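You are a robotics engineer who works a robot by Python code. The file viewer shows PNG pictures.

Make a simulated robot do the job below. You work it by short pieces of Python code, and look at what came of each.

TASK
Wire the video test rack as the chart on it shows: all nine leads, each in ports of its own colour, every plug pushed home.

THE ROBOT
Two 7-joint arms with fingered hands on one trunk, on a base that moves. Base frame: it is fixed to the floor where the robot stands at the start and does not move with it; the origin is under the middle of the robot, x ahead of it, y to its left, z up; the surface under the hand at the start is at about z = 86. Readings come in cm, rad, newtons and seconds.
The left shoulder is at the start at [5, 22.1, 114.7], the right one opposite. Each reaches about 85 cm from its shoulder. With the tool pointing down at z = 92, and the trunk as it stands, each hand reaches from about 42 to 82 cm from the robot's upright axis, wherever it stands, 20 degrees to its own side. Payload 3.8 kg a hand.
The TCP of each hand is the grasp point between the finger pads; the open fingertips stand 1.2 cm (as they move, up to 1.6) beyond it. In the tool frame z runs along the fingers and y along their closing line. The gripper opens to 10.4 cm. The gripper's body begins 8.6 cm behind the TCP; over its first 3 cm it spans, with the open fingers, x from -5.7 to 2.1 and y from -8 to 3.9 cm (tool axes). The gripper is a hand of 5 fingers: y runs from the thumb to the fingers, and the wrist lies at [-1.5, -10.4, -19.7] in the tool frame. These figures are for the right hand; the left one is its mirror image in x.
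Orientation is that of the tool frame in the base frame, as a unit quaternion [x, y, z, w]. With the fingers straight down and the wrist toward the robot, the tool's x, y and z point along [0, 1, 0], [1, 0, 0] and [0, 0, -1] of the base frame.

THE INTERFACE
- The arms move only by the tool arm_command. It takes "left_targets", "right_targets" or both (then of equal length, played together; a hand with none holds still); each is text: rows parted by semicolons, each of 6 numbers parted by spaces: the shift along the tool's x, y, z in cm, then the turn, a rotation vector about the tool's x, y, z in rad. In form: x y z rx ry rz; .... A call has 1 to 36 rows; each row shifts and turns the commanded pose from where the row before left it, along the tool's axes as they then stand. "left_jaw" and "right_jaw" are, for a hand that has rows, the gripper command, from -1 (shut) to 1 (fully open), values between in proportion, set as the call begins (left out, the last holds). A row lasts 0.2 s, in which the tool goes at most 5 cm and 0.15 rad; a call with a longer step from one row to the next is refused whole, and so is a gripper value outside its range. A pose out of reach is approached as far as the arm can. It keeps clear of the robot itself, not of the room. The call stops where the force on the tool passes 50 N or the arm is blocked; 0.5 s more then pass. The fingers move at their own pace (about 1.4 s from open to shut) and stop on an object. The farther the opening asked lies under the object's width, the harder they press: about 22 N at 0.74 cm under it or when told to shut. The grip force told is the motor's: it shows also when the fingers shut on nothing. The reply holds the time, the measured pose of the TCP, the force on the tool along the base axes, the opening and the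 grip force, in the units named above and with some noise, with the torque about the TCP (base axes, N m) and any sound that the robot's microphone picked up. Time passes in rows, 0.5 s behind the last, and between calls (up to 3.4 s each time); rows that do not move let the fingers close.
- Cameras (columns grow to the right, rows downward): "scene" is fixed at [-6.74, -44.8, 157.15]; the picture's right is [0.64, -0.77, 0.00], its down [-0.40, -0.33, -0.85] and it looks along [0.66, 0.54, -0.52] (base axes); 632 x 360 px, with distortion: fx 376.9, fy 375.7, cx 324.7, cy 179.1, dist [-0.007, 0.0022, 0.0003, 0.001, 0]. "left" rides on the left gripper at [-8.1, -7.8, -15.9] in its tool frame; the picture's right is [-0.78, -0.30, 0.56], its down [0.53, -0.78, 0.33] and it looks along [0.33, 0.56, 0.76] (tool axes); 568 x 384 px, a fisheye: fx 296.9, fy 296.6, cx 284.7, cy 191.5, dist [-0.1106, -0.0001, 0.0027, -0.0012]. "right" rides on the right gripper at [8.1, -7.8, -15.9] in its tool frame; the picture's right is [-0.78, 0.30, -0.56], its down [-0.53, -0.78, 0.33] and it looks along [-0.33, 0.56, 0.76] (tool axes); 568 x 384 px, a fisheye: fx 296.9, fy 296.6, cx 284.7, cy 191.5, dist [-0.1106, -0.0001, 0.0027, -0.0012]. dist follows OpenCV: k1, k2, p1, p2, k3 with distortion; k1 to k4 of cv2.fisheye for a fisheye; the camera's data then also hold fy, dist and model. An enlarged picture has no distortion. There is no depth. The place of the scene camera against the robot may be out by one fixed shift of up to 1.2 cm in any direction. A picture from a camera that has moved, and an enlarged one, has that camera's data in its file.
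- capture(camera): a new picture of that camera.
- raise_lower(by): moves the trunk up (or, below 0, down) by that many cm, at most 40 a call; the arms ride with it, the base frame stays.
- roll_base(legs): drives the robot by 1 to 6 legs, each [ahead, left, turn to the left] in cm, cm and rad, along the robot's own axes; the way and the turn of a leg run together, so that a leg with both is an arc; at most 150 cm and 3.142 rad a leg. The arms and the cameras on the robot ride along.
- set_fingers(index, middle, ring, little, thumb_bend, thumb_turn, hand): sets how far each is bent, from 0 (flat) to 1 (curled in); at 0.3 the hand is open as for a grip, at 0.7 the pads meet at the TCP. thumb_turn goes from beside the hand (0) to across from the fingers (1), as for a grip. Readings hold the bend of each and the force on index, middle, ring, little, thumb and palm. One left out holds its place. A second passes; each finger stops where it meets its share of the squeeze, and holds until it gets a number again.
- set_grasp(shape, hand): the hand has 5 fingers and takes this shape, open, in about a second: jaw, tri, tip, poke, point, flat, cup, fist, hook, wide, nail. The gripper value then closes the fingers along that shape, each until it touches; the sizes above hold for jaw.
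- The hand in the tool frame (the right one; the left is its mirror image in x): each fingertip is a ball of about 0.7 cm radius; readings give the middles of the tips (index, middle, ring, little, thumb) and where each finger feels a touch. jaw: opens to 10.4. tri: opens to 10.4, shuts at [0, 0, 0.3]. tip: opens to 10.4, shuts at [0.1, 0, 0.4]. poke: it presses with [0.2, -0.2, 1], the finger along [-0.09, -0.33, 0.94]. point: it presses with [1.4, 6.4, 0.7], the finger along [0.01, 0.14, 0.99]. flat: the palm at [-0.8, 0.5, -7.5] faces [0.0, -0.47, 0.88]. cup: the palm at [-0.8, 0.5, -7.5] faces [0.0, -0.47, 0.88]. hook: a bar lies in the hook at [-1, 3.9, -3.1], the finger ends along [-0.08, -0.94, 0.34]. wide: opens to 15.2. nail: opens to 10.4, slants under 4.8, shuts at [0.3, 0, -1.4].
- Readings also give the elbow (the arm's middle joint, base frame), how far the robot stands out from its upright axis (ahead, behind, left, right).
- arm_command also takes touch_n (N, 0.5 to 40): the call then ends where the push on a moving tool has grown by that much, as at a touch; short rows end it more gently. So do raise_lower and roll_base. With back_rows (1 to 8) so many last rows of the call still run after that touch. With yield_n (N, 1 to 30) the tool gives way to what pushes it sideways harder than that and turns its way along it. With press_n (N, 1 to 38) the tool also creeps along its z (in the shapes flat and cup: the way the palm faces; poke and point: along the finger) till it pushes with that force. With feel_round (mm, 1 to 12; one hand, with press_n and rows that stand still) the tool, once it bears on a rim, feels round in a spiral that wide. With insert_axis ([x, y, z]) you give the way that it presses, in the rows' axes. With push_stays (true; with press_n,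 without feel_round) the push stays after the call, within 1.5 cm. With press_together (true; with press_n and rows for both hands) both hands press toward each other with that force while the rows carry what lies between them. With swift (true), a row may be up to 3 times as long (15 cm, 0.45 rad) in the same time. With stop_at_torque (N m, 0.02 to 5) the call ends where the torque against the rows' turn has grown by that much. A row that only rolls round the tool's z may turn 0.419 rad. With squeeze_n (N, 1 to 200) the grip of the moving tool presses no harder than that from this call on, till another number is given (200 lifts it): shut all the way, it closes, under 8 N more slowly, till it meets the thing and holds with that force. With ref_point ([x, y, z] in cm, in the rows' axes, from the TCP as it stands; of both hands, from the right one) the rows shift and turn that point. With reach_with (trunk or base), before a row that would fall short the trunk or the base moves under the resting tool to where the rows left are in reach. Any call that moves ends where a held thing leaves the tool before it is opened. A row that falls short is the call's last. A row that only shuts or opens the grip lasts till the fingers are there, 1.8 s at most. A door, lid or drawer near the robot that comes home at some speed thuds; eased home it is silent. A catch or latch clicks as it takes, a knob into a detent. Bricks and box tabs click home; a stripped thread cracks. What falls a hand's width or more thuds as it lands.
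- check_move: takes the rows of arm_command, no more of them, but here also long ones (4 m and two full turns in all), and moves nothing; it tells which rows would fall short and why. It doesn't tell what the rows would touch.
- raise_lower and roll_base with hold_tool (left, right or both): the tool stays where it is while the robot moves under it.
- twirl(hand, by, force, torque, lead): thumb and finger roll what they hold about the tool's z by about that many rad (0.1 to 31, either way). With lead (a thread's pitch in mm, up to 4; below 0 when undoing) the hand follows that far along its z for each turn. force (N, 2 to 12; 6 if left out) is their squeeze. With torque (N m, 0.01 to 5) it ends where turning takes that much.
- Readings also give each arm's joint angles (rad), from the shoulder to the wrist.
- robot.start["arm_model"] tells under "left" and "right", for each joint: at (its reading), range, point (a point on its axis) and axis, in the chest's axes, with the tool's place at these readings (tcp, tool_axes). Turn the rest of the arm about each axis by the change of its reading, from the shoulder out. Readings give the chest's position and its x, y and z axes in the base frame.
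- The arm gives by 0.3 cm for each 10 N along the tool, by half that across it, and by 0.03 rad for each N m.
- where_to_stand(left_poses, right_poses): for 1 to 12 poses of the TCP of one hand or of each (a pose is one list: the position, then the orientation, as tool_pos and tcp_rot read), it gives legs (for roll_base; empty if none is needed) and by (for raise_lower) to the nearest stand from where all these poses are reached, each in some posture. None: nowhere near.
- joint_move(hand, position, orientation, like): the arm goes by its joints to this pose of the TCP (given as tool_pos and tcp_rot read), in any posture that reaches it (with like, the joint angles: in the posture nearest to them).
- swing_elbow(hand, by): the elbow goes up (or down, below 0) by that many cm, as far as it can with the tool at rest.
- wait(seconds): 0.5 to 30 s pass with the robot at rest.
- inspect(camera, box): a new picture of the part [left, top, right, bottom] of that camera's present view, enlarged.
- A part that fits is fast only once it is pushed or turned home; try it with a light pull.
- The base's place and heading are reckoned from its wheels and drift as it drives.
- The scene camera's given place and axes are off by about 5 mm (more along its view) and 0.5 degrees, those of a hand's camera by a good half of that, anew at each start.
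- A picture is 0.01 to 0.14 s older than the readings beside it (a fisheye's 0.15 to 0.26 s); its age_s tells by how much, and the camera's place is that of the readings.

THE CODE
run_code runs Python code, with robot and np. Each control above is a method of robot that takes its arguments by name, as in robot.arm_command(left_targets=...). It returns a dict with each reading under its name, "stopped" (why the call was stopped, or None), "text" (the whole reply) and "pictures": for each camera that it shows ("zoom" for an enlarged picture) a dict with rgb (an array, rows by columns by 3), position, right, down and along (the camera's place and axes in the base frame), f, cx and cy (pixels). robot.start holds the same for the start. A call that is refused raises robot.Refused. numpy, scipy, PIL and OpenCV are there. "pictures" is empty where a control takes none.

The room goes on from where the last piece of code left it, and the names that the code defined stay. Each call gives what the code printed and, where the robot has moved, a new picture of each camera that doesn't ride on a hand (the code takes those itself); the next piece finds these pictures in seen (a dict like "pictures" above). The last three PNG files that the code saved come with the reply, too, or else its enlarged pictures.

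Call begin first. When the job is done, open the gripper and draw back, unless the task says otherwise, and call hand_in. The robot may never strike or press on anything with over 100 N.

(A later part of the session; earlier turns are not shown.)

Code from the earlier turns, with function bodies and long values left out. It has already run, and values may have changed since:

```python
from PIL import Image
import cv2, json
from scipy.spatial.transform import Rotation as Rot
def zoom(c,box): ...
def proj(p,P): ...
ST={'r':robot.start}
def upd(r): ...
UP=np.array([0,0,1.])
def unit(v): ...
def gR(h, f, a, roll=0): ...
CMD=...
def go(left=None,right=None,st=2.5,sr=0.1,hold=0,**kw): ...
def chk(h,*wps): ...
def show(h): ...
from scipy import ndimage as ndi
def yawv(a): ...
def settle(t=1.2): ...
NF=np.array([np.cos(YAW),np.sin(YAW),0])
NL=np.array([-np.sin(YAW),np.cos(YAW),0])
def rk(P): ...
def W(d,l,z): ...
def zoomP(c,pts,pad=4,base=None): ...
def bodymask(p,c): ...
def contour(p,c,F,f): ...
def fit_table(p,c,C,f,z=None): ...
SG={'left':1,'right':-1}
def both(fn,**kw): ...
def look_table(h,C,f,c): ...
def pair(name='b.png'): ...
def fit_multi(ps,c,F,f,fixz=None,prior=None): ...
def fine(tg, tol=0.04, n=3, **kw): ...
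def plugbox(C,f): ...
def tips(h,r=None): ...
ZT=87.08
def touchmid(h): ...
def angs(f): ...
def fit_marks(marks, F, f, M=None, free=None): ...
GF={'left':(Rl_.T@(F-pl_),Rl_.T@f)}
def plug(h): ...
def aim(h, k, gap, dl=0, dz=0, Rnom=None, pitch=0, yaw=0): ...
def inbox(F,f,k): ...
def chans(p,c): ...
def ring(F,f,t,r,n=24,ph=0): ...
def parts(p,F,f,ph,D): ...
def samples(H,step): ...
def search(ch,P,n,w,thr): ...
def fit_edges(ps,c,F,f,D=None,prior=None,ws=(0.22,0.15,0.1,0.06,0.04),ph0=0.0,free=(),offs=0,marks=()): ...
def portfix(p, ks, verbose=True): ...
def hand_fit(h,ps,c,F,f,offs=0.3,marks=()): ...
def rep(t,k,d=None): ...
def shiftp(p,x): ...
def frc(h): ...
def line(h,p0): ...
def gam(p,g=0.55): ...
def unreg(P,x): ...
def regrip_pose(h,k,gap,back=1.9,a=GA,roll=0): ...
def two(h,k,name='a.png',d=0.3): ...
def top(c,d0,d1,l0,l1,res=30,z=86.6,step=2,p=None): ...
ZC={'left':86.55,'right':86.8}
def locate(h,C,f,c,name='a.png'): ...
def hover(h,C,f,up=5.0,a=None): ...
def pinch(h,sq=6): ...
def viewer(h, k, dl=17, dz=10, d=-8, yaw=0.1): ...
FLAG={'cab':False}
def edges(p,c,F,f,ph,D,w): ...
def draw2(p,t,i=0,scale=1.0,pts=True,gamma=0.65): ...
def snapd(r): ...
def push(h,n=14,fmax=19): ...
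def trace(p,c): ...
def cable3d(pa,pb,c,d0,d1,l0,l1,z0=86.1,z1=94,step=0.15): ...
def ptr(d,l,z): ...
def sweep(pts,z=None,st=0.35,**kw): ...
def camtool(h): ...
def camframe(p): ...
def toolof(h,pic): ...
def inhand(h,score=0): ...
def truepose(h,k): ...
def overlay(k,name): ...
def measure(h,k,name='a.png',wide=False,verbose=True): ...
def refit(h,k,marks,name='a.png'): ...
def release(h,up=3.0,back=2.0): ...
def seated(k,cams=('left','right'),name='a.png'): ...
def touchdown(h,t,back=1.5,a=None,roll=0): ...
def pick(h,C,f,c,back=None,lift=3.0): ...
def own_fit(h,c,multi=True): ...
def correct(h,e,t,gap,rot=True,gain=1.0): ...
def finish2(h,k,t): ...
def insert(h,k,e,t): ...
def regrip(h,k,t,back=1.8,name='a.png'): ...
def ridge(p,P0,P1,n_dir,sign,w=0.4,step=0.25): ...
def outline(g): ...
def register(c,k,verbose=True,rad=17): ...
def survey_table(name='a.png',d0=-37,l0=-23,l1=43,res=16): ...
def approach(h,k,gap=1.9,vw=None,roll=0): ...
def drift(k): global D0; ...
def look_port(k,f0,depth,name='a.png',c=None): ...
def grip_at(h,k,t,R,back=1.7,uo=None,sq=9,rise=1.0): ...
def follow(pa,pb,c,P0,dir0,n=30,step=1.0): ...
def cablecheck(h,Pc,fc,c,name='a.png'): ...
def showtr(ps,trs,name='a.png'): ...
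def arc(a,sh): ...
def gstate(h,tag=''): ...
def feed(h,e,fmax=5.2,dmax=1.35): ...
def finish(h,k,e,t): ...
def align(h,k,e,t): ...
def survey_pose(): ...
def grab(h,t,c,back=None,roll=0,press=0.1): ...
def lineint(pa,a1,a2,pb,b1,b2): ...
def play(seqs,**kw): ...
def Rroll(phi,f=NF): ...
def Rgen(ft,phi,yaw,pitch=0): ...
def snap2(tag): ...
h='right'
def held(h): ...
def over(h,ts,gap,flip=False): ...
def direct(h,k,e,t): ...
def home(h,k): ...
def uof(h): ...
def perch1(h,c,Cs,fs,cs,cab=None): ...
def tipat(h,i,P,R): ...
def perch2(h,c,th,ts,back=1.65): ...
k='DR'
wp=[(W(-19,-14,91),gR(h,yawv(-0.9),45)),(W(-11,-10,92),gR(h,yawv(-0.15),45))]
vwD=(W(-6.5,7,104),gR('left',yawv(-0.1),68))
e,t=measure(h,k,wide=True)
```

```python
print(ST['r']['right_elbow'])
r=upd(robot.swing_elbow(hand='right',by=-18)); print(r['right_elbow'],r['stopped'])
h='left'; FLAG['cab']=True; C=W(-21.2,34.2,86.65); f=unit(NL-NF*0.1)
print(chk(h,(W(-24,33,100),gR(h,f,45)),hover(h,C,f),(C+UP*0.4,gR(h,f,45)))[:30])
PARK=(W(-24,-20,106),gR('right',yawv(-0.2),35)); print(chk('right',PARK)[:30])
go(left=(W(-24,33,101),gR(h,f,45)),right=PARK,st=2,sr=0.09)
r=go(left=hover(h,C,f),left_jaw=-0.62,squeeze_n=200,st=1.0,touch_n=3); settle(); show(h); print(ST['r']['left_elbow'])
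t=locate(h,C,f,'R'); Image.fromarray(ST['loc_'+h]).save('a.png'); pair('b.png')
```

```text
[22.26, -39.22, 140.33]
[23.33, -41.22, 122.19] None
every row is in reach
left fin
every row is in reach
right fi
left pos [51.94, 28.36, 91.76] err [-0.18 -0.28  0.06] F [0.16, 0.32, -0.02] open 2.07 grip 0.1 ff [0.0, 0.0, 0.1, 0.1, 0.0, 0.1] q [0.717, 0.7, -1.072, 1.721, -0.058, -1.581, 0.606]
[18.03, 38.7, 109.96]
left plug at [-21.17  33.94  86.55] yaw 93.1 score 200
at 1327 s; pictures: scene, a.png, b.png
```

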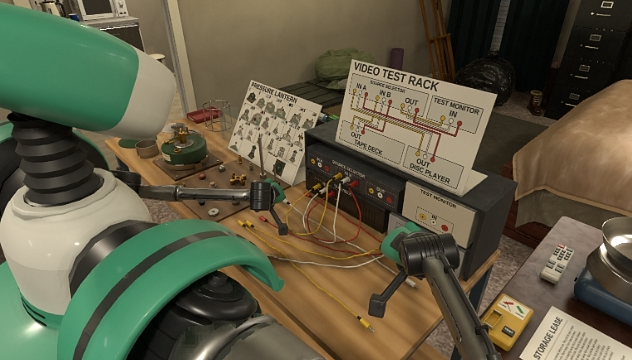

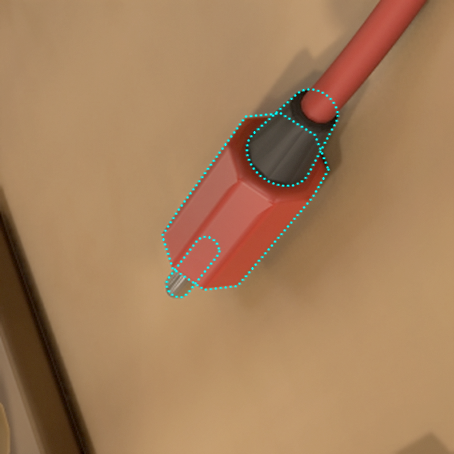

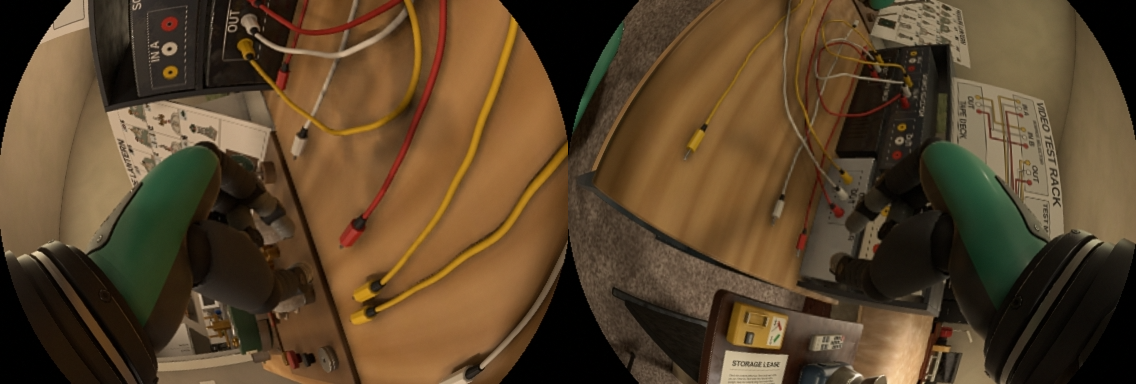

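```python
grab(h,t,'R',back=1.55); Image.fromarray(ST['own']).save('a.png')
```

```text
STOPPED: stopped in row 10 (left hand): the force on the tool changed by as much as was asked; the commanded p
left down: z 87.18 off [-0.23 -0.17] [-0.3 -0.1  0.9]
pressed open 2.04 N 1.0 1.9 motor 0.1 F [-0.7 -0.3  2.8] [[0.04, 1.61, 0.48], [0.0, -1.76, 0.3]] [[-0.28, 1.78, 1.17], [-0.26, -2.08, 1.2]]
left pinch open 0.43 ff 10.8 6.9 F [ 1.1 -0.2  4.7] z 87.15 [[-0.09, 1.24, 0.47], [-0.03, -0.97, 0.36]] [[-0.16, 1.02, 0.77], [-0.14, -0.56, 0.46]]
lifted open 0.56 N 4.0 4.0 motor 2.9 F [ 0.3  0.  -0.4] [[-0.05, 1.12, 0.52], [0.02, -1.16, 0.35]] [[-0.15, 0.71, 0.46], [-0.22, -0.57, 0.37]]
  in hand: grip 1.55 behind front, axis u -0.58 y -0.01 pitch 1.3 yaw -1.3 score 133
at 1339 s; pictures: scene, a.png
```

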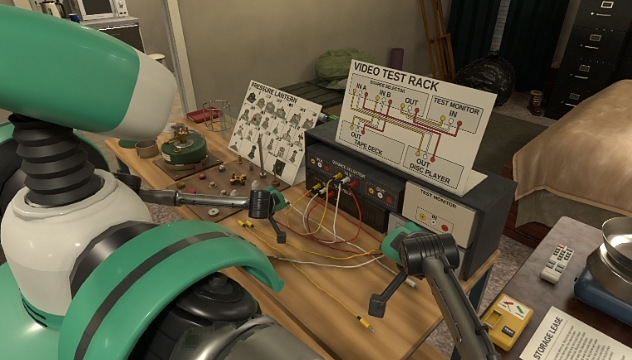

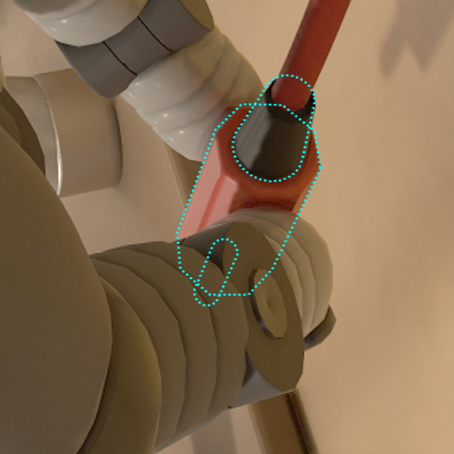

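```python
def cordat(cam,c,P,f,L=2.0,wd=1.2,z=None):
    z=z or ZC[cam]-0.38; P=np.r_[P[:2],z]; f=unit(np.r_[f[:2],0]); n=np.cross(UP,f)
    zp=zoomP(cam,[P+f*a*(L+1)+n*b*(wd+1) for a in (-1,1) for b in (-1,1)]); m=bodymask(zp,c).astype(float)
    ss=np.linspace(-L,L,21); ws=np.arange(-wd,wd,0.02); out=[]
    for s in ss:
        uv=proj(zp,P+f*s+ws[:,None]*n); v=ndi.map_coordinates(m,[uv[:,1],uv[:,0]],order=1)>0.5
        lab,k=ndi.label(v)
        if k:
            cs=[ws[lab==i+1] for i in range(k)]; cs=[x for x in cs if 0.25<np.ptp(x)<1.1]
            if cs: x=min(cs,key=lambda x:abs(x.mean())); out.append((s,(x.min()+x.max())/2))
    out=np.array(out); a,b=np.polyfit(out[:,0],out[:,1],1); C=P+n*b; g=unit(f+n*a)
    im=gam(zp,0.7).copy()
    for s in (-2,-1,0,1,2):
        u,v=proj(zp,C+g*s); cv2.circle(im,(int(u),int(v)),3,(0,255,255),-1)
    ST['cord']=im; print('cord',rk(C),angs(g),len(out),np.round(np.abs(out[:,1]-a*out[:,0]-b).max(),2)); return dict(C=C,f=g)
# bring the held plug over the cord, 2 cm up
cs=dict(C=W(-24.4,26.5,86.17),f=unit(NL-NF*0.2))
tg=over(h,dict(C=cs['C']-UP*0.38,f=cs['f']),1.9); print(rk(tg[0])); go(left=tg,st=0.5,sr=0.05); settle(0.9); gstate(h)
th=own_fit(h,'R'); cs=cordat(h,'Y',cs['C'],cs['f'])
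Image.fromarray(np.hstack([ST['own'],cv2.resize(ST['cord'],ST['own'].shape[1::-1])])).save('a.png'); print(rk(th['C'])-rk(cs['C']),angs(th['f']))
```

```text
[-24.25  25.92  89.49]
 open 0.68 N 4.0 4.1 motor 2.8 F [ 0.2  0.2 -0.2] [[-0.05, 1.12, 0.52], [0.02, -1.12, 0.3]] [[-0.14, 0.76, 0.5], [-0.11, -0.58, 0.37]]
  in hand: grip 1.62 behind front, axis u -0.57 y 0.00 pitch 2.6 yaw -2.6 score 140
cord [-24.49  26.48  86.17] [102.4   0. ] 13 0.08
[0.19 0.24 2.58] [102.4   2.5]
at 1344 s; pictures: scene, a.png
```

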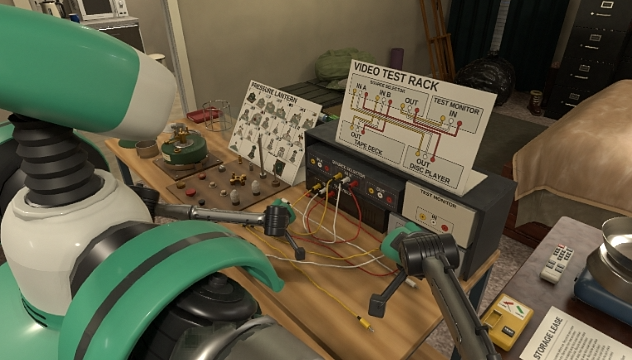

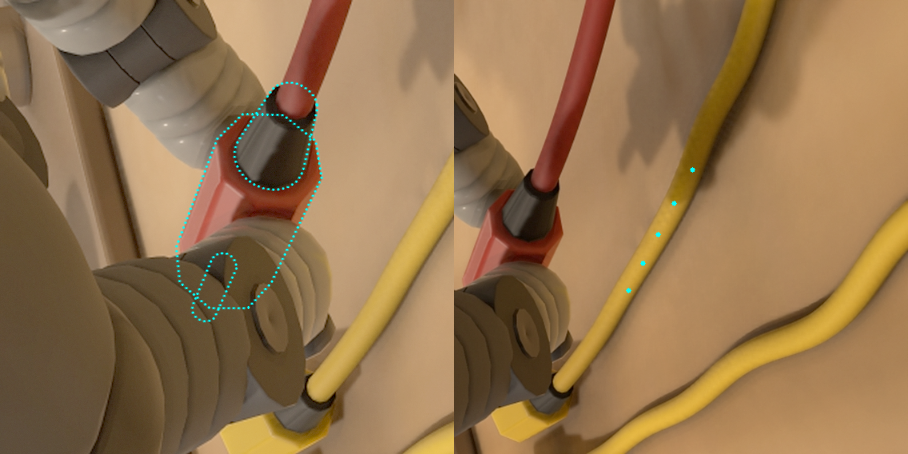

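```python
ts=dict(C=cs['C']-UP*0.38-NF*0.05,f=cs['f']); print(perch2(h,'R',th,ts))
```

```text
rest z 87.27 open 0.36 N 6.6 8.2 motor 6.9 F [-0.4  0.   2.9] [[-0.12, 1.02, 0.5], [0.13, -1.03, 0.25]] [[-0.15, 0.54, 0.48], [-0.1, -0.53, 0.43]]
eased open 0.26 N 3.9 4.0 motor 1.9 F [-0.8 -0.1  2.9] [[-0.12, 1.13, 0.45], [0.03, -1.24, 0.42]] [[-0.06, 0.58, 0.63], [-0.09, -0.74, 0.48]]
 down open 0.24 N 4.3 4.3 motor 1.9 F [-1.5  0.6  4.1] [[-0.03, 1.01, 0.5], [0.03, -1.24, 0.42]] [[-0.24, 0.61, 0.64], [-0.15, -0.75, 0.57]]
 down open 0.24 N 4.7 4.7 motor 1.5 F [-0.8 -0.5  4.9] [[-0.03, 1.01, 0.5], [0.03, -1.24, 0.42]] [[-0.23, 0.58, 0.6], [-0.13, -0.7, 0.48]]
 down open 0.25 N 6.1 5.4 motor 1.9 F [-2.2 -0.3  7.8] [[-0.03, 1.01, 0.5], [0.05, -1.26, 0.38]] [[-0.18, 0.63, 0.79], [-0.04, -0.69, 0.47]]
  in hand: grip 1.85 behind front, axis u -0.62 y -0.06 pitch 1.4 yaw -0.1 score 142
look
False
at 1357 s; pictures: scene, a.png
```

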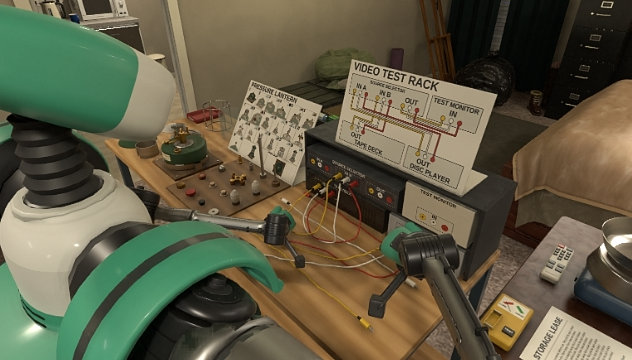

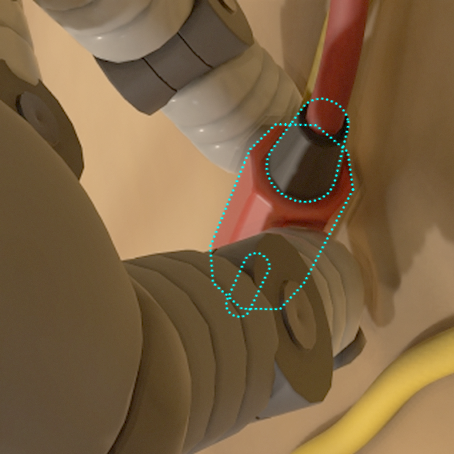

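```python
go(left=(CMD[h][0]+UP*0.13,None),st=0.06,hold=1); pinch(h,7); go(left=(CMD[h][0]+UP*4+NF*1.0,None),st=0.4); settle(0.8); gstate(h,'lifted'); own_fit(h,'R'); iL=ST['own']
h='right'; FLAG['cab']=False; C=W(-27.9,-13.1,86.65); f=unit(-NL-NF*0.08)
print(chk(h,hover(h,C,f),(C+UP*0.4,gR(h,f,45)),(W(-25,-21,88.5),gR(h,-NL,45)))[:30])
go(right=(W(-27,-14,98),gR(h,f,45)),st=2); go(right=hover(h,C,f),right_jaw=-0.62,squeeze_n=200,st=1.2); settle(); gstate('left')
t=locate(h,C,f,'Y'); Image.fromarray(np.hstack([iL,ST['loc_'+h]])).save('a.png')
```

```text
left pinch open 0.23 ff 7.9 9.3 F [-1.8  0.2  5.7] z 87.24 [[-0.03, 1.01, 0.5], [0.08, -1.26, 0.37]] [[-0.1, 0.59, 0.59], [0.04, -0.72, 0.5]]
lifted open 0.18 N 4.7 4.7 motor 3.0 F [-0.1  0.2  0.3] [[-0.03, 1.01, 0.5], [0.08, -1.26, 0.37]] [[-0.13, 0.62, 0.52], [-0.09, -0.57, 0.49]]
  in hand: grip 1.72 behind front, axis u -0.64 y -0.06 pitch 2.8 yaw 0.3 score 139
every row is in reach
right fi
 open 0.18 N 4.9 4.5 motor 3.4 F [-0.1 -0.   0. ] [[-0.03, 1.01, 0.5], [0.08, -1.26, 0.37]] [[-0.11, 0.63, 0.56], [-0.14, -0.63, 0.56]]
right plug at [-27.87 -12.92  86.8 ] yaw -95.0 score 180
at 1370 s; pictures: scene, a.png
```

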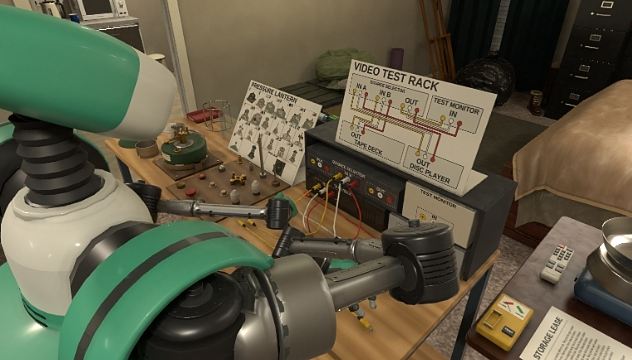

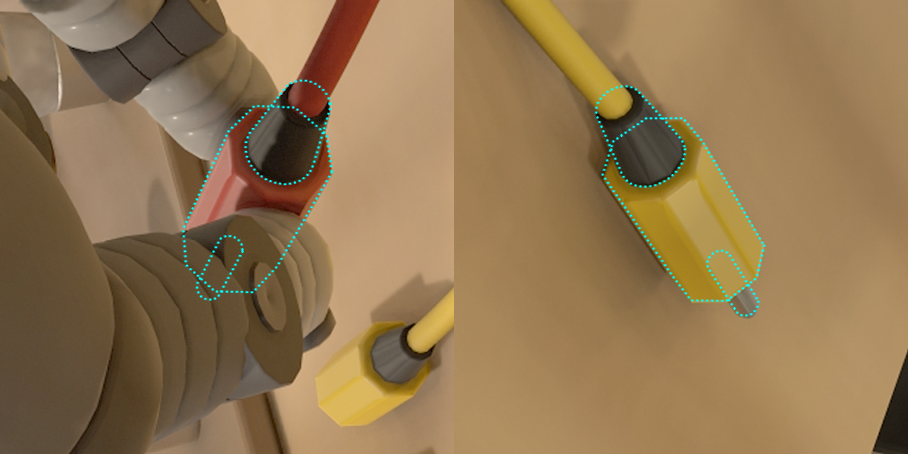

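```python
def putdown(h,P,f,jaw=-0.62,up=5):
    R=gR(h,f,45); g=R@GF[h][1]; yaw=np.arctan2(np.cross(g,f)[2],g[:2]@f[:2]); R=Rot.from_rotvec(UP*yaw*0.5).as_matrix()@R
    p=np.r_[P[:2],0]-np.r_[(R@(GF[h][0]-GF[h][1]*1.24))[:2],0]; p[2]=ZT+1.0
    go(**{h:(p,R)},st=0.5,sr=0.06,hold=1)
    r=go(**{h:(CMD[h][0]-UP*1.3,None)},st=0.12,touch_n=1.5); gstate(h,'put')
    go(**{h:(CMD[h][0]+UP*0.12,None),h+'_jaw':jaw},squeeze_n=200,hold=4); go(**{h:(CMD[h][0]+UP*up,None)},st=0.8)
grab(h,t,'Y')
go(right=(W(-25.5,-21.2,88.6),gR(h,-NL,45)),st=0.6); gstate(h)
putdown(h,W(-25.3,-20.1,0),-NL); settle(); gstate('left'); pair('b.png')
Image.fromarray(top('left',-37,-15,20,42,res=26)).save('a.png')
```

```text
STOPPED: stopped in row 10 (right hand): the force on the tool changed by as much as was asked; the commanded 
right down: z 87.01 off [-0.01 -0.01] [-0.   0.1  0.6]
pressed open 1.82 N 0.2 3.7 motor 0.0 F [0.  0.1 3.9] [[0.07, 1.75, 0.43], [-0.09, -1.83, 0.24]] [None, [0.32, -2.07, 1.32]]
right pinch open 0.5 ff 10.3 6.6 F [1.  0.3 4. ] z 87.01 [[0.06, 1.23, 0.5], [-0.02, -1.04, 0.36]] [[0.24, 1.02, 0.91], [0.0, -0.41, 0.35]]
lifted open 0.49 N 3.7 3.9 motor 3.6 F [ 0.1 -0.2  0.1] [[0.1, 1.18, 0.41], [0.04, -1.14, 0.39]] [[0.03, 0.75, 0.5], [0.06, -0.49, 0.41]]
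  in hand: grip 1.43 behind front, axis u -0.51 y 0.14 pitch 2.4 yaw 0.7 score 124
 open 0.49 N 3.7 4.0 motor 2.7 F [-0.5  0.6  0.1] [[0.1, 1.18, 0.41], [0.04, -1.14, 0.39]] [[0.11, 0.68, 0.49], [0.0, -0.51, 0.39]]
STOPPED: stopped in row 9 (right hand): the force on the tool changed by as much as was asked; the commanded p
put open 0.5 N 4.7 4.1 motor 2.9 F [-0.1 -0.6  1.2] [[0.1, 1.18, 0.41], [0.04, -1.14, 0.39]] [[0.08, 0.79, 0.63], [-0.02, -0.48, 0.47]]
 open 0.13 N 4.7 4.5 motor 3.5 F [-0.   0.1 -0.2] [[-0.04, 1.09, 0.44], [0.14, -1.19, 0.35]] [[-0.12, 0.71, 0.55], [-0.12, -0.58, 0.53]]
at 1395 s; pictures: scene, b.png, a.png
```

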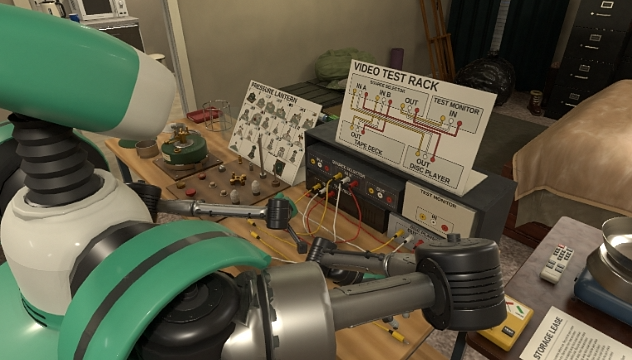

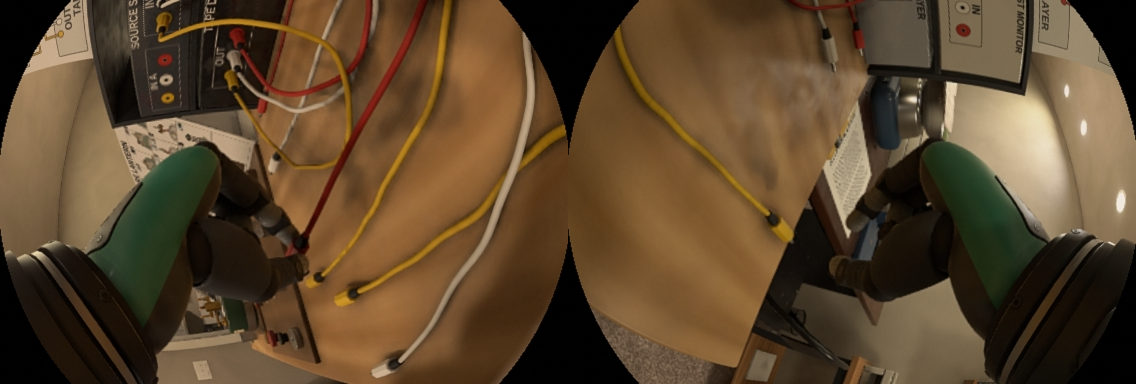

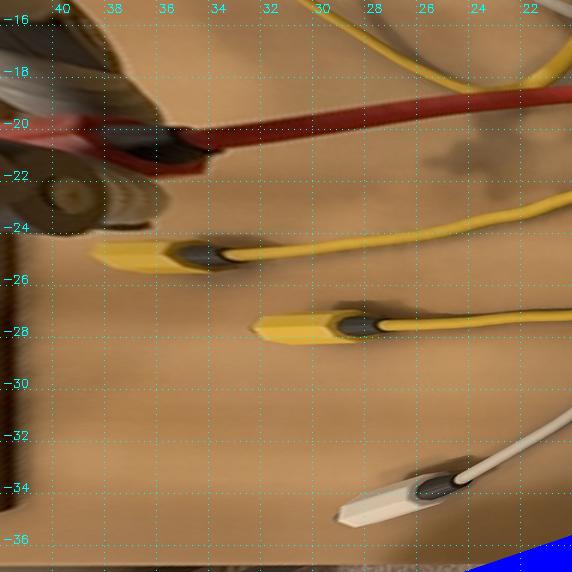

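```python
go(right=(W(-25,-20,104),gR('right',yawv(-0.6),35)),st=2)
h='left'; FLAG['cab']=True
Cs=W(-27.6,29.3,86.55); tg=over(h,dict(C=Cs,f=yawv(np.radians(102))),1.5)
r=go(left=tg,st=0.4,sr=0.05,touch_n=1.5); print(r['stopped']); settle(0.9); gstate(h)
th=own_fit(h,'R'); ts=locate(h,Cs,NL,'Y'); Image.fromarray(np.hstack([ST['own'],ST['loc_'+h]])).save('b.png'); print(rk(th['C'])-rk(ts['C']))
if ts['score']>80 and not r['stopped']: print(perch2(h,'R',th,ts))
```

```text
None
 open 0.13 N 4.7 4.4 motor 2.7 F [ 0.   0.3 -0. ] [[-0.04, 1.09, 0.44], [0.14, -1.19, 0.35]] [[-0.04, 0.57, 0.61], [-0.05, -0.53, 0.56]]
  in hand: grip 1.79 behind front, axis u -0.69 y -0.02 pitch 3.3 yaw -0.5 score 149
left plug at [-27.55  29.46  86.55] yaw 91.7 score 177
[ 0.07 -0.01  2.5 ]
rest z 88.43 open 0.21 N 6.3 6.2 motor 3.8 F [0.3 0.2 2. ] [[-0.04, 1.09, 0.44], [0.23, -1.04, 0.27]] [[-0.07, 0.67, 0.57], [-0.04, -0.48, 0.5]]
eased open 0.2 N 4.1 4.5 motor 2.5 F [ 0.5 -0.1  1.8] [[-0.04, 1.09, 0.44], [0.11, -1.14, 0.41]] [[-0.05, 0.64, 0.6], [-0.01, -0.64, 0.46]]
 down open 0.4 N 4.1 4.0 motor 2.6 F [0.1 0.6 2.8] [[-0.04, 1.09, 0.44], [0.11, -1.16, 0.29]] [[-0.06, 0.61, 0.45], [-0.06, -0.54, 0.42]]
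 down open 0.41 N 4.6 4.7 motor 1.7 F [ 1.  -0.6  6.1] [[-0.04, 1.19, 0.51], [0.22, -1.15, 0.29]] [[-0.09, 0.65, 0.5], [0.12, -0.5, 0.45]]
 down open 0.46 N 5.1 4.3 motor 2.0 F [1.1 1.  5.6] [[0.01, 1.24, 0.49], [0.22, -1.15, 0.29]] [[0.01, 0.68, 0.54], [-0.01, -0.45, 0.36]]
  in hand: grip 1.62 behind front, axis u -0.33 y 0.02 pitch 4.4 yaw 0.3 score 145
left pinch open 0.18 ff 7.4 7.5 F [0.7 0.3 4.1] z 88.2 [[-0.11, 1.03, 0.42], [0.14, -1.13, 0.42]] [[-0.11, 0.61, 0.53], [0.02, -0.65, 0.5]]
lifted open 0.19 N 4.4 4.6 motor 3.0 F [-0.2  0.2  0. ] [[-0.11, 1.03, 0.42], [-0.01, -1.23, 0.39]] [[-0.11, 0.61, 0.56], [-0.06, -0.54, 0.54]]
  in hand: grip 1.65 behind front, axis u -0.60 y -0.05 pitch 3.9 yaw -3.1 score 146
True
at 1417 s; pictures: scene, b.png, a.png
```

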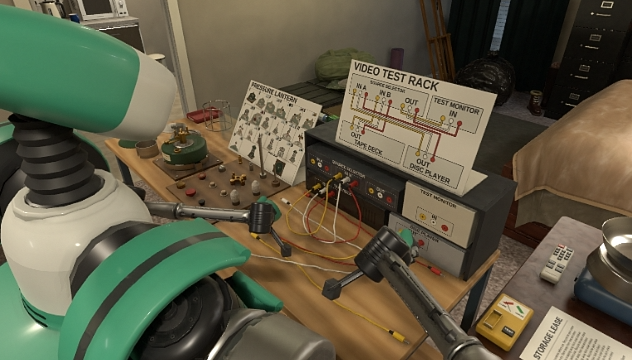

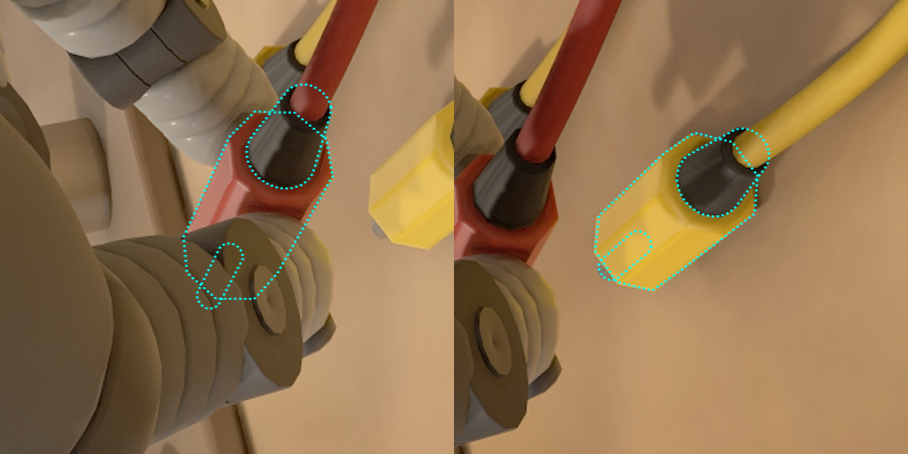

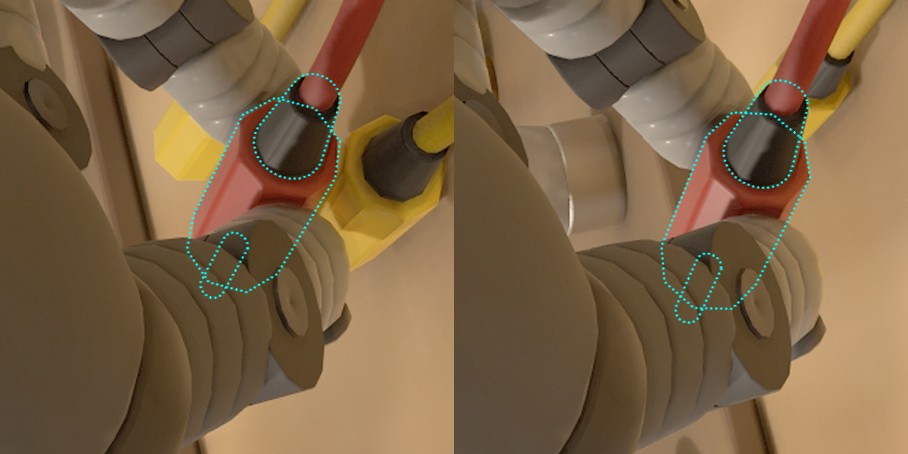

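```python
def perch2(h,c,th,ts,back=1.65):
    p,R=CMD[h]; d=ts['C']-th['C']; fs=unit(np.r_[ts['f'][:2],0])*np.sign(ts['f']@th['f'])
    lat=d-fs*(d@fs); lat[2]=0; ax=fs*(d@fs)*(abs(d@fs)>0.3)
    go(**{h:(p+lat+ax+UP*(d[2]+1.16+0.35),R)},st=0.2,hold=1)
    for i in range(10):
        r=go(**{h:(CMD[h][0]-UP*0.11,None)},st=0.08,hold=2); F=frc(h)
        if F[2]>1.0: break
    gstate(h,'rest z %.2f'%CMD[h][0][2])
    if F[2]<=1.0: print('no touch'); return False
    u,s=uof(h); op=max(ST['r'][h+'_opening']+0.2,1.0); dz=max(0,-0.25-u-F[2]*0.035)
    go(**{h:(None,None),h+'_jaw':op/5.2-1},squeeze_n=200,hold=2); gstate(h,'loose %.2f'%op)
    go(**{h:(CMD[h][0]-UP*dz,None)},st=0.08,hold=1); gstate(h,' down %.2f'%dz); settle(0.6)
    GF[h]=(GF[h][0]+np.array([SG[h]*0.707,0,-0.707])*(-0.27-u),GF[h][1]); t=own_fit(h,c); im=ST['own']; u,s=uof(h)
    if t['score']<60 or abs(u+0.25)>0.35: Image.fromarray(im).save('a.png'); print('look'); return False
    if abs(u+0.25)>0.1: go(**{h:(CMD[h][0]+UP*(u+0.25),None)},st=0.06,hold=1)
    pinch(h,6); go(**{h:(CMD[h][0]+UP*2.5,None)},st=0.4); settle(0.8); gstate(h,'lifted'); own_fit(h,c)
    Image.fromarray(np.hstack([im,ST['own']])).save('a.png'); return True
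go(left=(CMD[h][0]-UP*0.8,None),st=0.4); settle(0.8)
th=own_fit(h,'R'); ts=locate(h,ts['C'],ts['f'],'Y'); print(rk(th['C'])-rk(ts['C']))
if ts['score']>80: print(perch2(h,'R',th,ts))
```

```text
in hand: grip 1.74 behind front, axis u -0.57 y -0.03 pitch 4.1 yaw 0.1 score 115
left plug at [-27.68  29.34  86.55] yaw 91.9 score 182
[ 0.09 -0.01  2.74]
rest z 88.38 open 0.21 N 4.9 4.8 motor 2.4 F [0.3 0.2 1.1] [[-0.11, 1.03, 0.42], [0.16, -1.09, 0.39]] [[-0.08, 0.56, 0.51], [0.05, -0.59, 0.42]]
loose 1.00 open 1.19 N 4.0 4.0 motor 5.2 F [-0.2  0.   0.4] [[-0.04, 0.99, 0.31], [-0.02, -1.28, 0.16]] [[-0.07, 0.51, 0.35], [-0.12, -0.66, 0.3]]
 down 0.28 open 1.03 N 1.9 1.7 motor 0.6 F [0.4 0.7 0.7] [[-0.1, 1.12, 0.42], [0.0, -1.39, 0.31]] [[0.01, 0.61, 0.41], [-0.02, -0.73, 0.37]]
  in hand: grip 1.84 behind front, axis u -0.39 y -0.01 pitch 6.2 yaw -0.6 score 150
left pinch open 0.79 ff 3.3 3.2 F [ 0.1 -0.3  0.8] z 87.82 [[-0.1, 1.1, 0.41], [0.07, -1.29, 0.24]] [[-0.03, 0.56, 0.46], [-0.04, -0.67, 0.32]]
lifted open 0.78 N 3.2 3.2 motor 2.4 F [-0.2 -0.1 -0.1] [[-0.1, 1.1, 0.41], [-0.02, -1.28, 0.28]] [[-0.03, 0.59, 0.3], [0.07, -0.74, 0.28]]
  in hand: grip 1.77 behind front, axis u -0.27 y -0.05 pitch 8.3 yaw -1.8 score 142
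True
at 1432 s; pictures: scene, a.png
```

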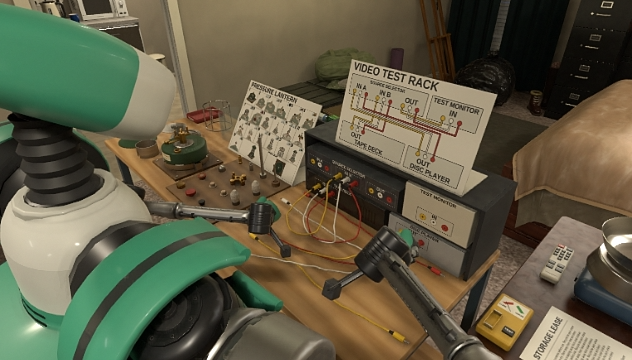

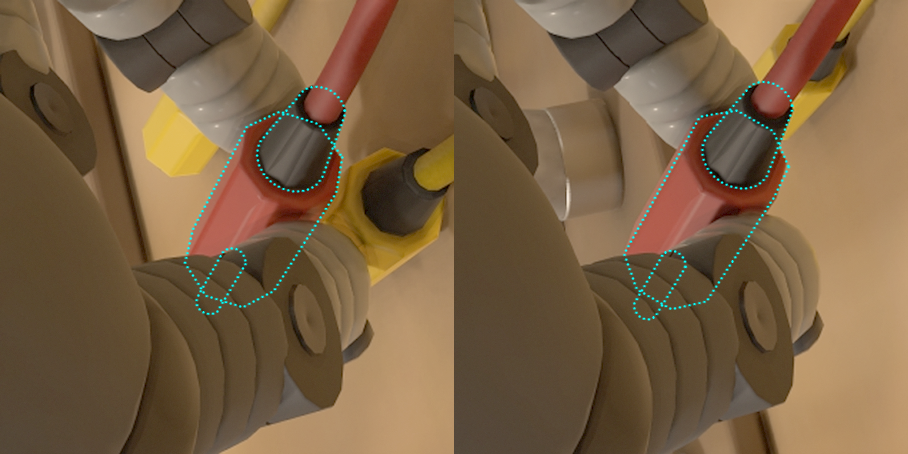

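```python
def yv(d): return yawv(np.radians(d))
WA=[(W(-30,26.5,97),gR(h,yv(115),55)),(W(-28,23.5,108),gR(h,yv(118),66)),(W(-20,19.5,117.5),gR(h,yv(112),75)),(W(-12,23.5,116.5),gR(h,yv(95),72)),(W(-10,29,109),gR(h,yv(60),58)),(W(-8.5,28.5,103),gR(h,yv(15),45))]
print(chk(h,*WA)[:300])
for w in WA[:2]:
    r=go(left=w,st=0.5,sr=0.05,touch_n=2.5); gstate(h)
    if r['stopped']: break
settle(0.8); own_fit(h,'R'); pair('b.png')
```

```text
every row is in reach
left fingertips at the last pose, as now bent (base frame): [[64.7, 21.2, 102.6], [61.1, 22.2, 107.3], [61.7, 22.5, 109.1], [62.1, 22.7, 110.3], [64.3, 23.6, 102.8]]
 open 0.72 N 3.2 3.2 motor 2.6 F [0.4 0.8 0. ] [[-0.1, 1.1, 0.41], [-0.02, -1.28, 0.28]] [[0.04, 0.6, 0.39], [-0.03, -0.7, 0.3]]
 open 0.72 N 3.2 3.4 motor 3.3 F [-0.6  0.5  0.4] [[-0.1, 1.1, 0.41], [-0.02, -1.28, 0.28]] [[0.01, 0.67, 0.38], [0.04, -0.71, 0.27]]
  in hand: grip 1.76 behind front, axis u -0.28 y -0.05 pitch 8.3 yaw -2.2 score 139
at 1442 s; pictures: scene, b.png
```

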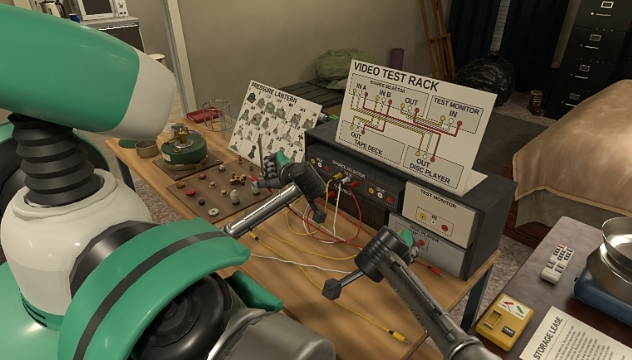

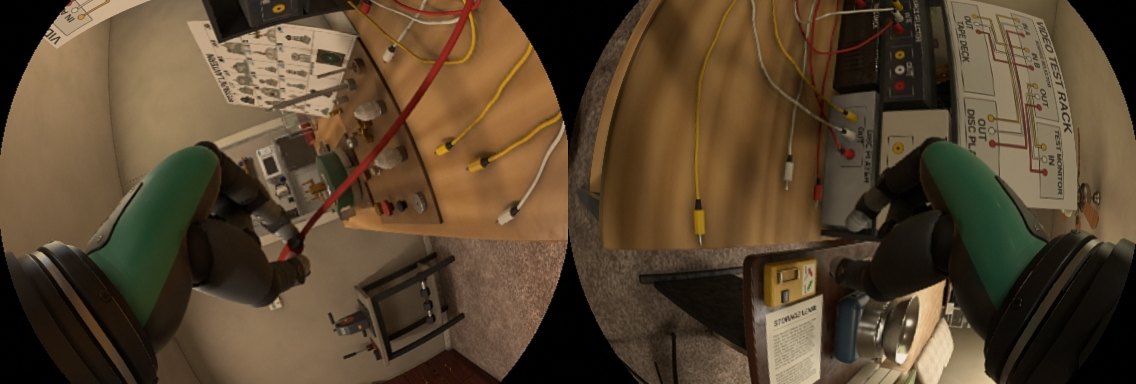

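```python
print(ST['r']['left_elbow']); WATCH=(W(-26,-12,102),gR('right',yawv(0.35),35)); print(chk('right',WATCH)[:200])
go(right=WATCH,st=1.5); settle(0.8)
def watch(name='a.png',box=None):
    box=box or [W(d,l,z) for d in (-28,0) for l in (-8,32) for z in (87,108)]
    z=zoomP('right',box); zs=zoom('scene',[250,130,430,290])
    a=gam(z,0.65); b=cv2.resize(gam(zs,0.8),(int(zs['rgb'].shape[1]*a.shape[0]/zs['rgb'].shape[0]),a.shape[0])); Image.fromarray(np.hstack([a,b])).save(name)
watch()
```

```text
[17.4, 16.11, 102.88]
every row is in reach
right fingertips at the last pose, as now bent (base frame): [[42.5, -14.7, 101.8], [40.9, -17.3, 106.6], [41.8, -17.3, 108.0], [42.3, -17.3, 109.2], [43.5, -18.0, 101.8]]
at 1445 s; pictures: scene, a.png
```

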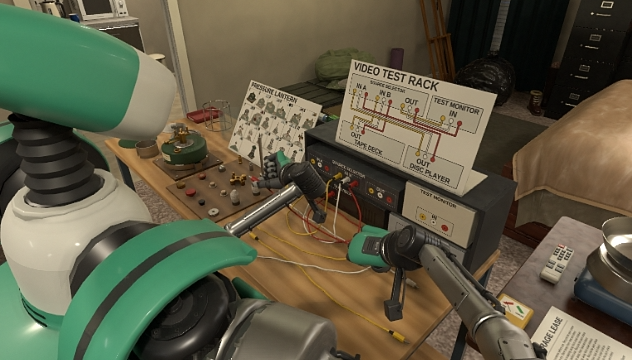

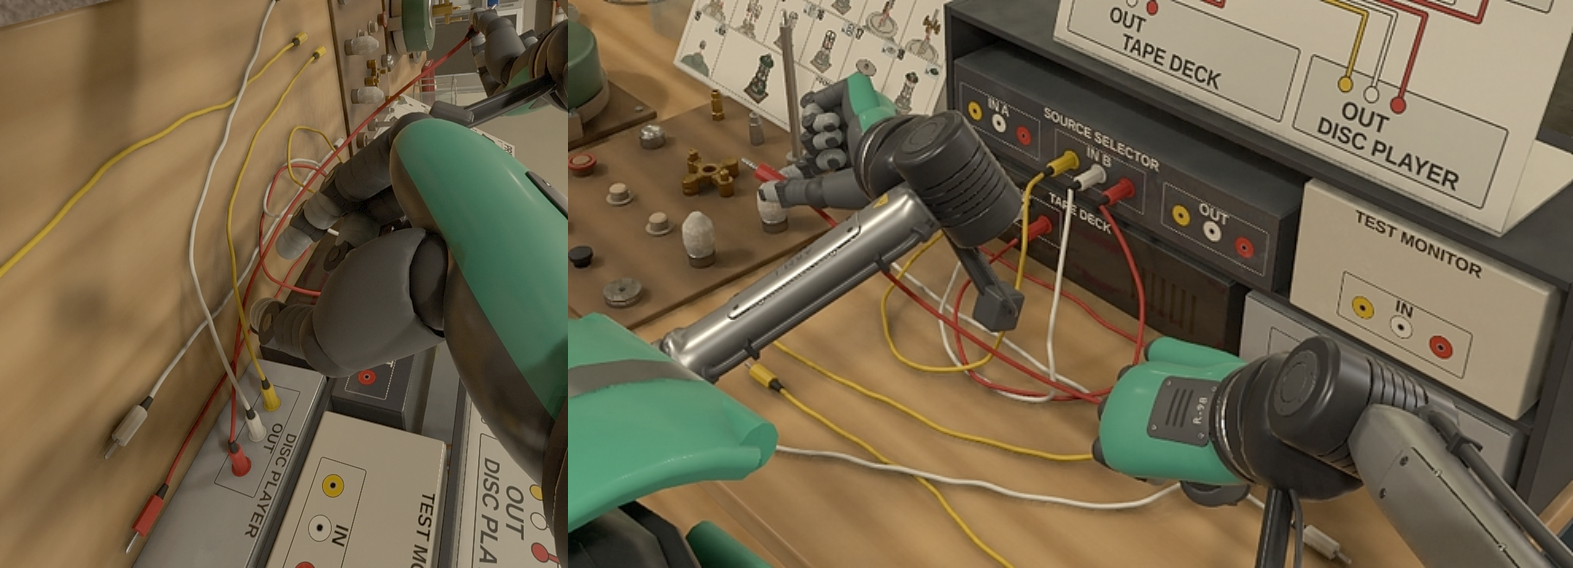

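```python
WATCH=(W(-14,-16,108),gR('right',yawv(-0.15),35)); print(chk('right',WATCH)[:30])
go(right=WATCH,st=1.5)
r=go(left=WA[2],st=0.5,sr=0.05,touch_n=2.5); gstate(h); settle(0.8); own_fit(h,'R'); watch(); print(ST['r']['left_elbow'])
```

```text
every row is in reach
right fi
 open 0.58 N 3.6 3.6 motor 3.3 F [0.1 0.3 0.1] [[-0.17, 1.07, 0.57], [-0.02, -1.26, 0.28]] [[0.02, 0.69, 0.33], [0.09, -0.56, 0.21]]
  in hand: grip 1.74 behind front, axis u -0.27 y -0.05 pitch 9.4 yaw -1.0 score 128
[24.49, 13.65, 110.77]
at 1455 s; pictures: scene, a.png
```

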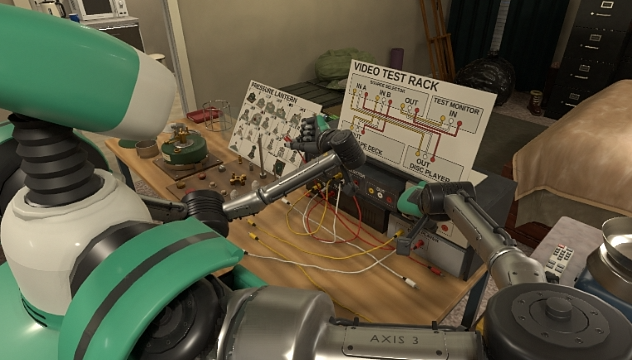

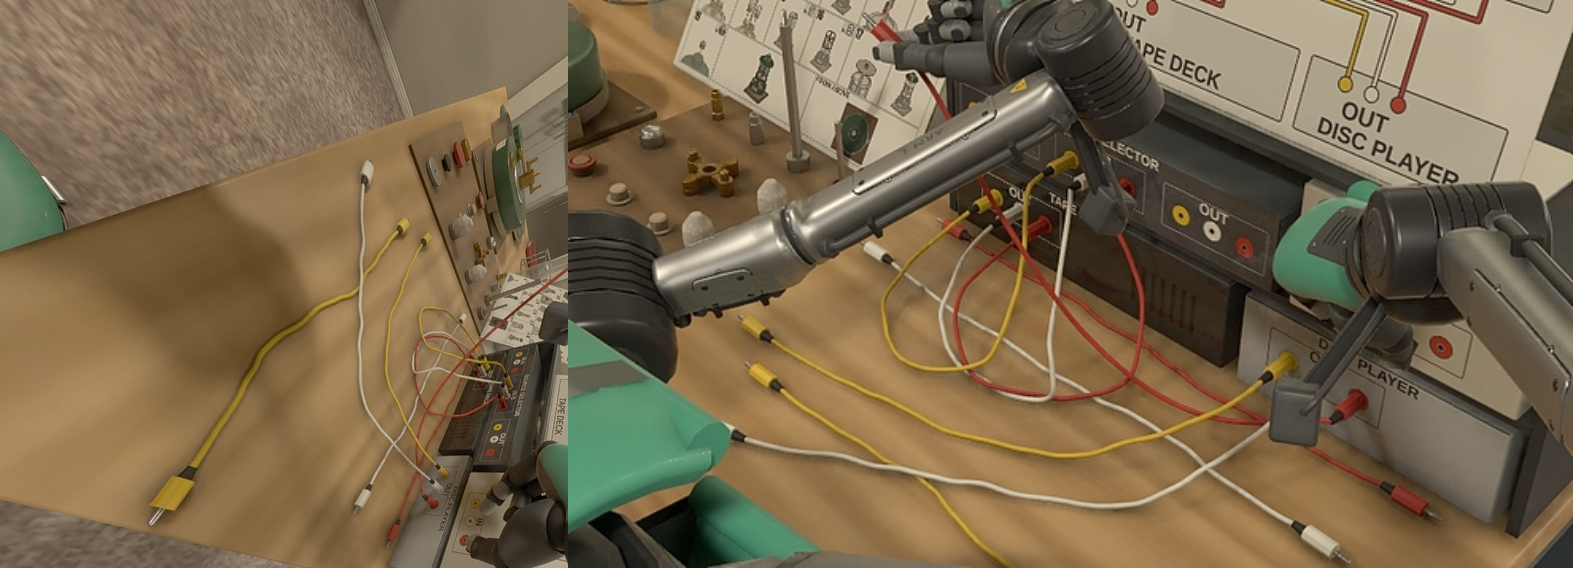

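```python
for w in WA[3:]:
    r=go(left=w,st=0.5,sr=0.05,touch_n=2.5); gstate(h)
    if r['stopped']: break
settle(0.8); own_fit(h,'R'); watch(); print(ST['r']['left_elbow']); pair('b.png')
```

```text
open 0.58 N 3.7 3.6 motor 2.9 F [-0.2  0.3 -0.4] [[-0.17, 1.07, 0.57], [0.07, -1.16, 0.28]] [[0.0, 0.61, 0.38], [0.13, -0.57, 0.27]]
 open 0.58 N 3.5 3.5 motor 2.7 F [ 0.  -0.2  0.5] [[-0.17, 1.07, 0.57], [0.07, -1.16, 0.28]] [[-0.05, 0.61, 0.42], [0.16, -0.56, 0.35]]
 open 0.97 N 3.3 3.1 motor 3.3 F [ 0.  -0.5 -0.9] [[-0.15, 1.13, 0.35], [0.08, -1.26, 0.32]] [[-0.06, 0.59, 0.25], [0.14, -0.6, 0.11]]
  in hand: grip 1.48 behind front, axis u -0.10 y -0.03 pitch 9.1 yaw 0.3 score 153
[19.22, 38.84, 110.87]
at 1468 s; pictures: scene, a.png, b.png
```

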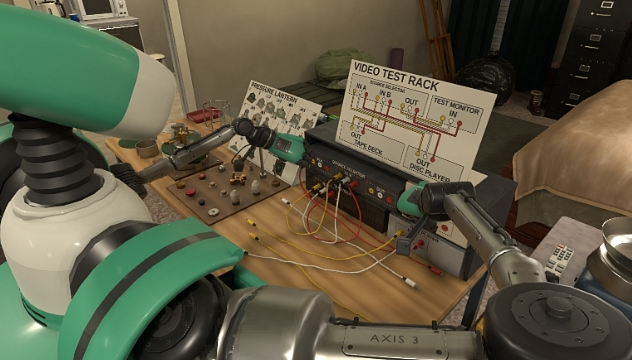

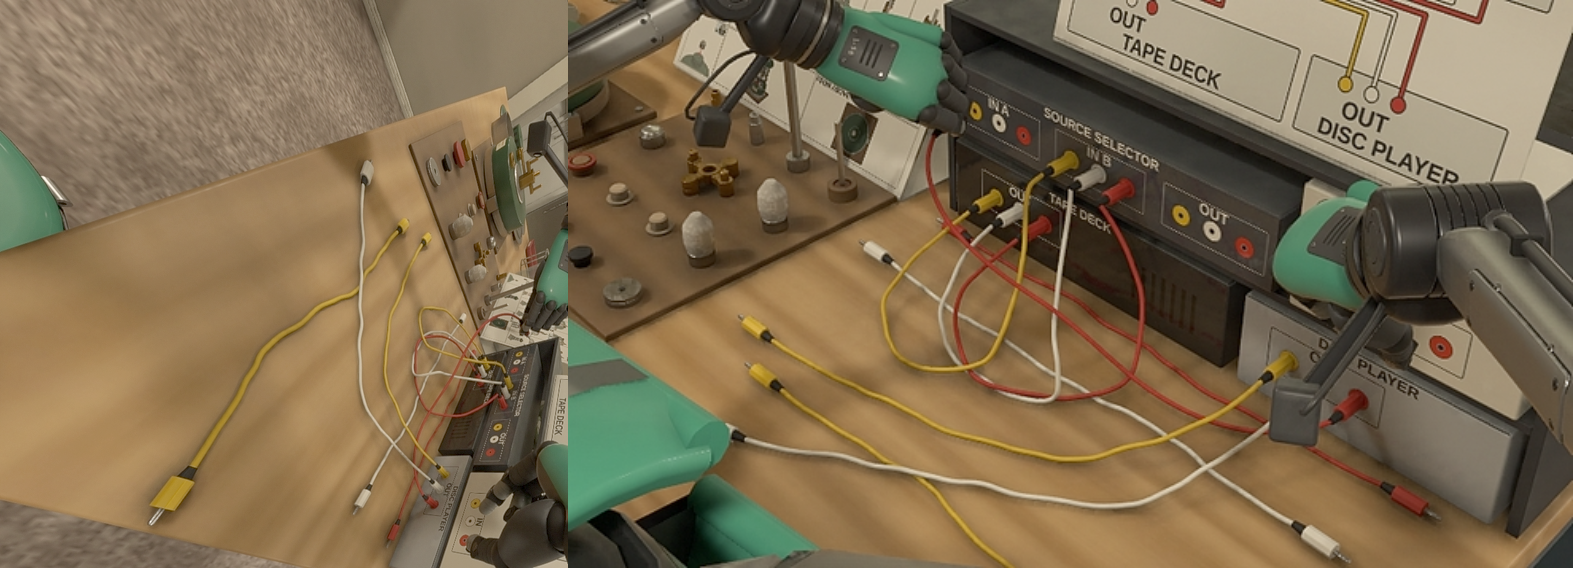

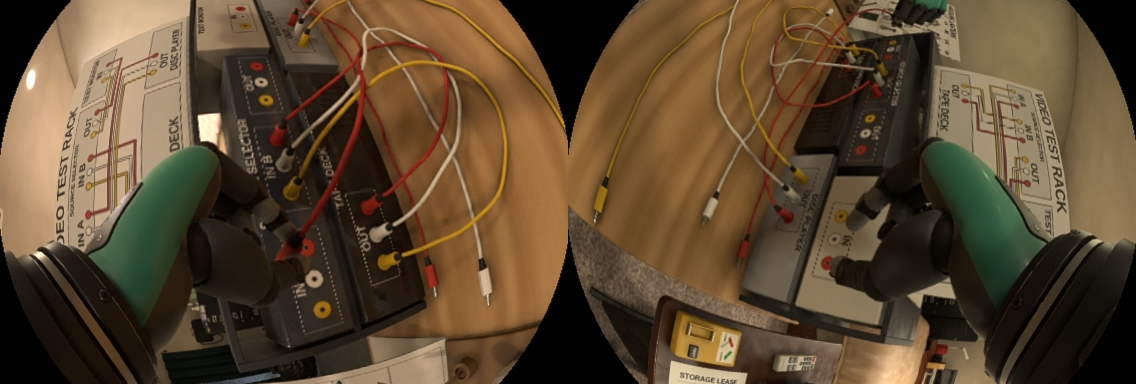

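```python
k='AR'; vw=viewer(h,k,dl=16,dz=9); print(chk('right',vw)[:30],chk(h,aim(h,k,1.9))[:30])
go(right=vw,st=2)
r=go(left=aim(h,k,2.2),st=0.4,sr=0.04,touch_n=2.5); settle(0.9); gstate(h); own_fit(h,'R'); e,t=measure(h,k,wide=True)
```

```text
every row is in reach
right fi every row is in reach
left fin
 open 0.73 N 3.2 3.3 motor 2.7 F [0.1 0.1 0.1] [[-0.15, 1.13, 0.35], [0.08, -1.26, 0.32]] [[-0.06, 0.69, 0.29], [0.1, -0.56, 0.37]]
  in hand: grip 1.55 behind front, axis u -0.14 y -0.03 pitch 9.6 yaw 0.8 score 157
  reg left ['AY', 'AW'] AABBBTTTT shift [-0.0, 0.12, 0.04] res [0.006, 0.01, 0.013]
  reg right ['AR'] AAABBBBTTTT shift [0.03, 0.1, -0.05] res [0.006, 0.01, 0.013]
tip-port (d,l,z) [-1.837, -0.037, -0.05] yaw,pitch [-1.   0.9] score 267 offs [0.01 0.   0.01]
  in hand: grip 1.80 behind front, axis u -0.27 y 0.08 pitch 9.6 yaw 1.1 score 0
at 1476 s; pictures: scene, a.png
```

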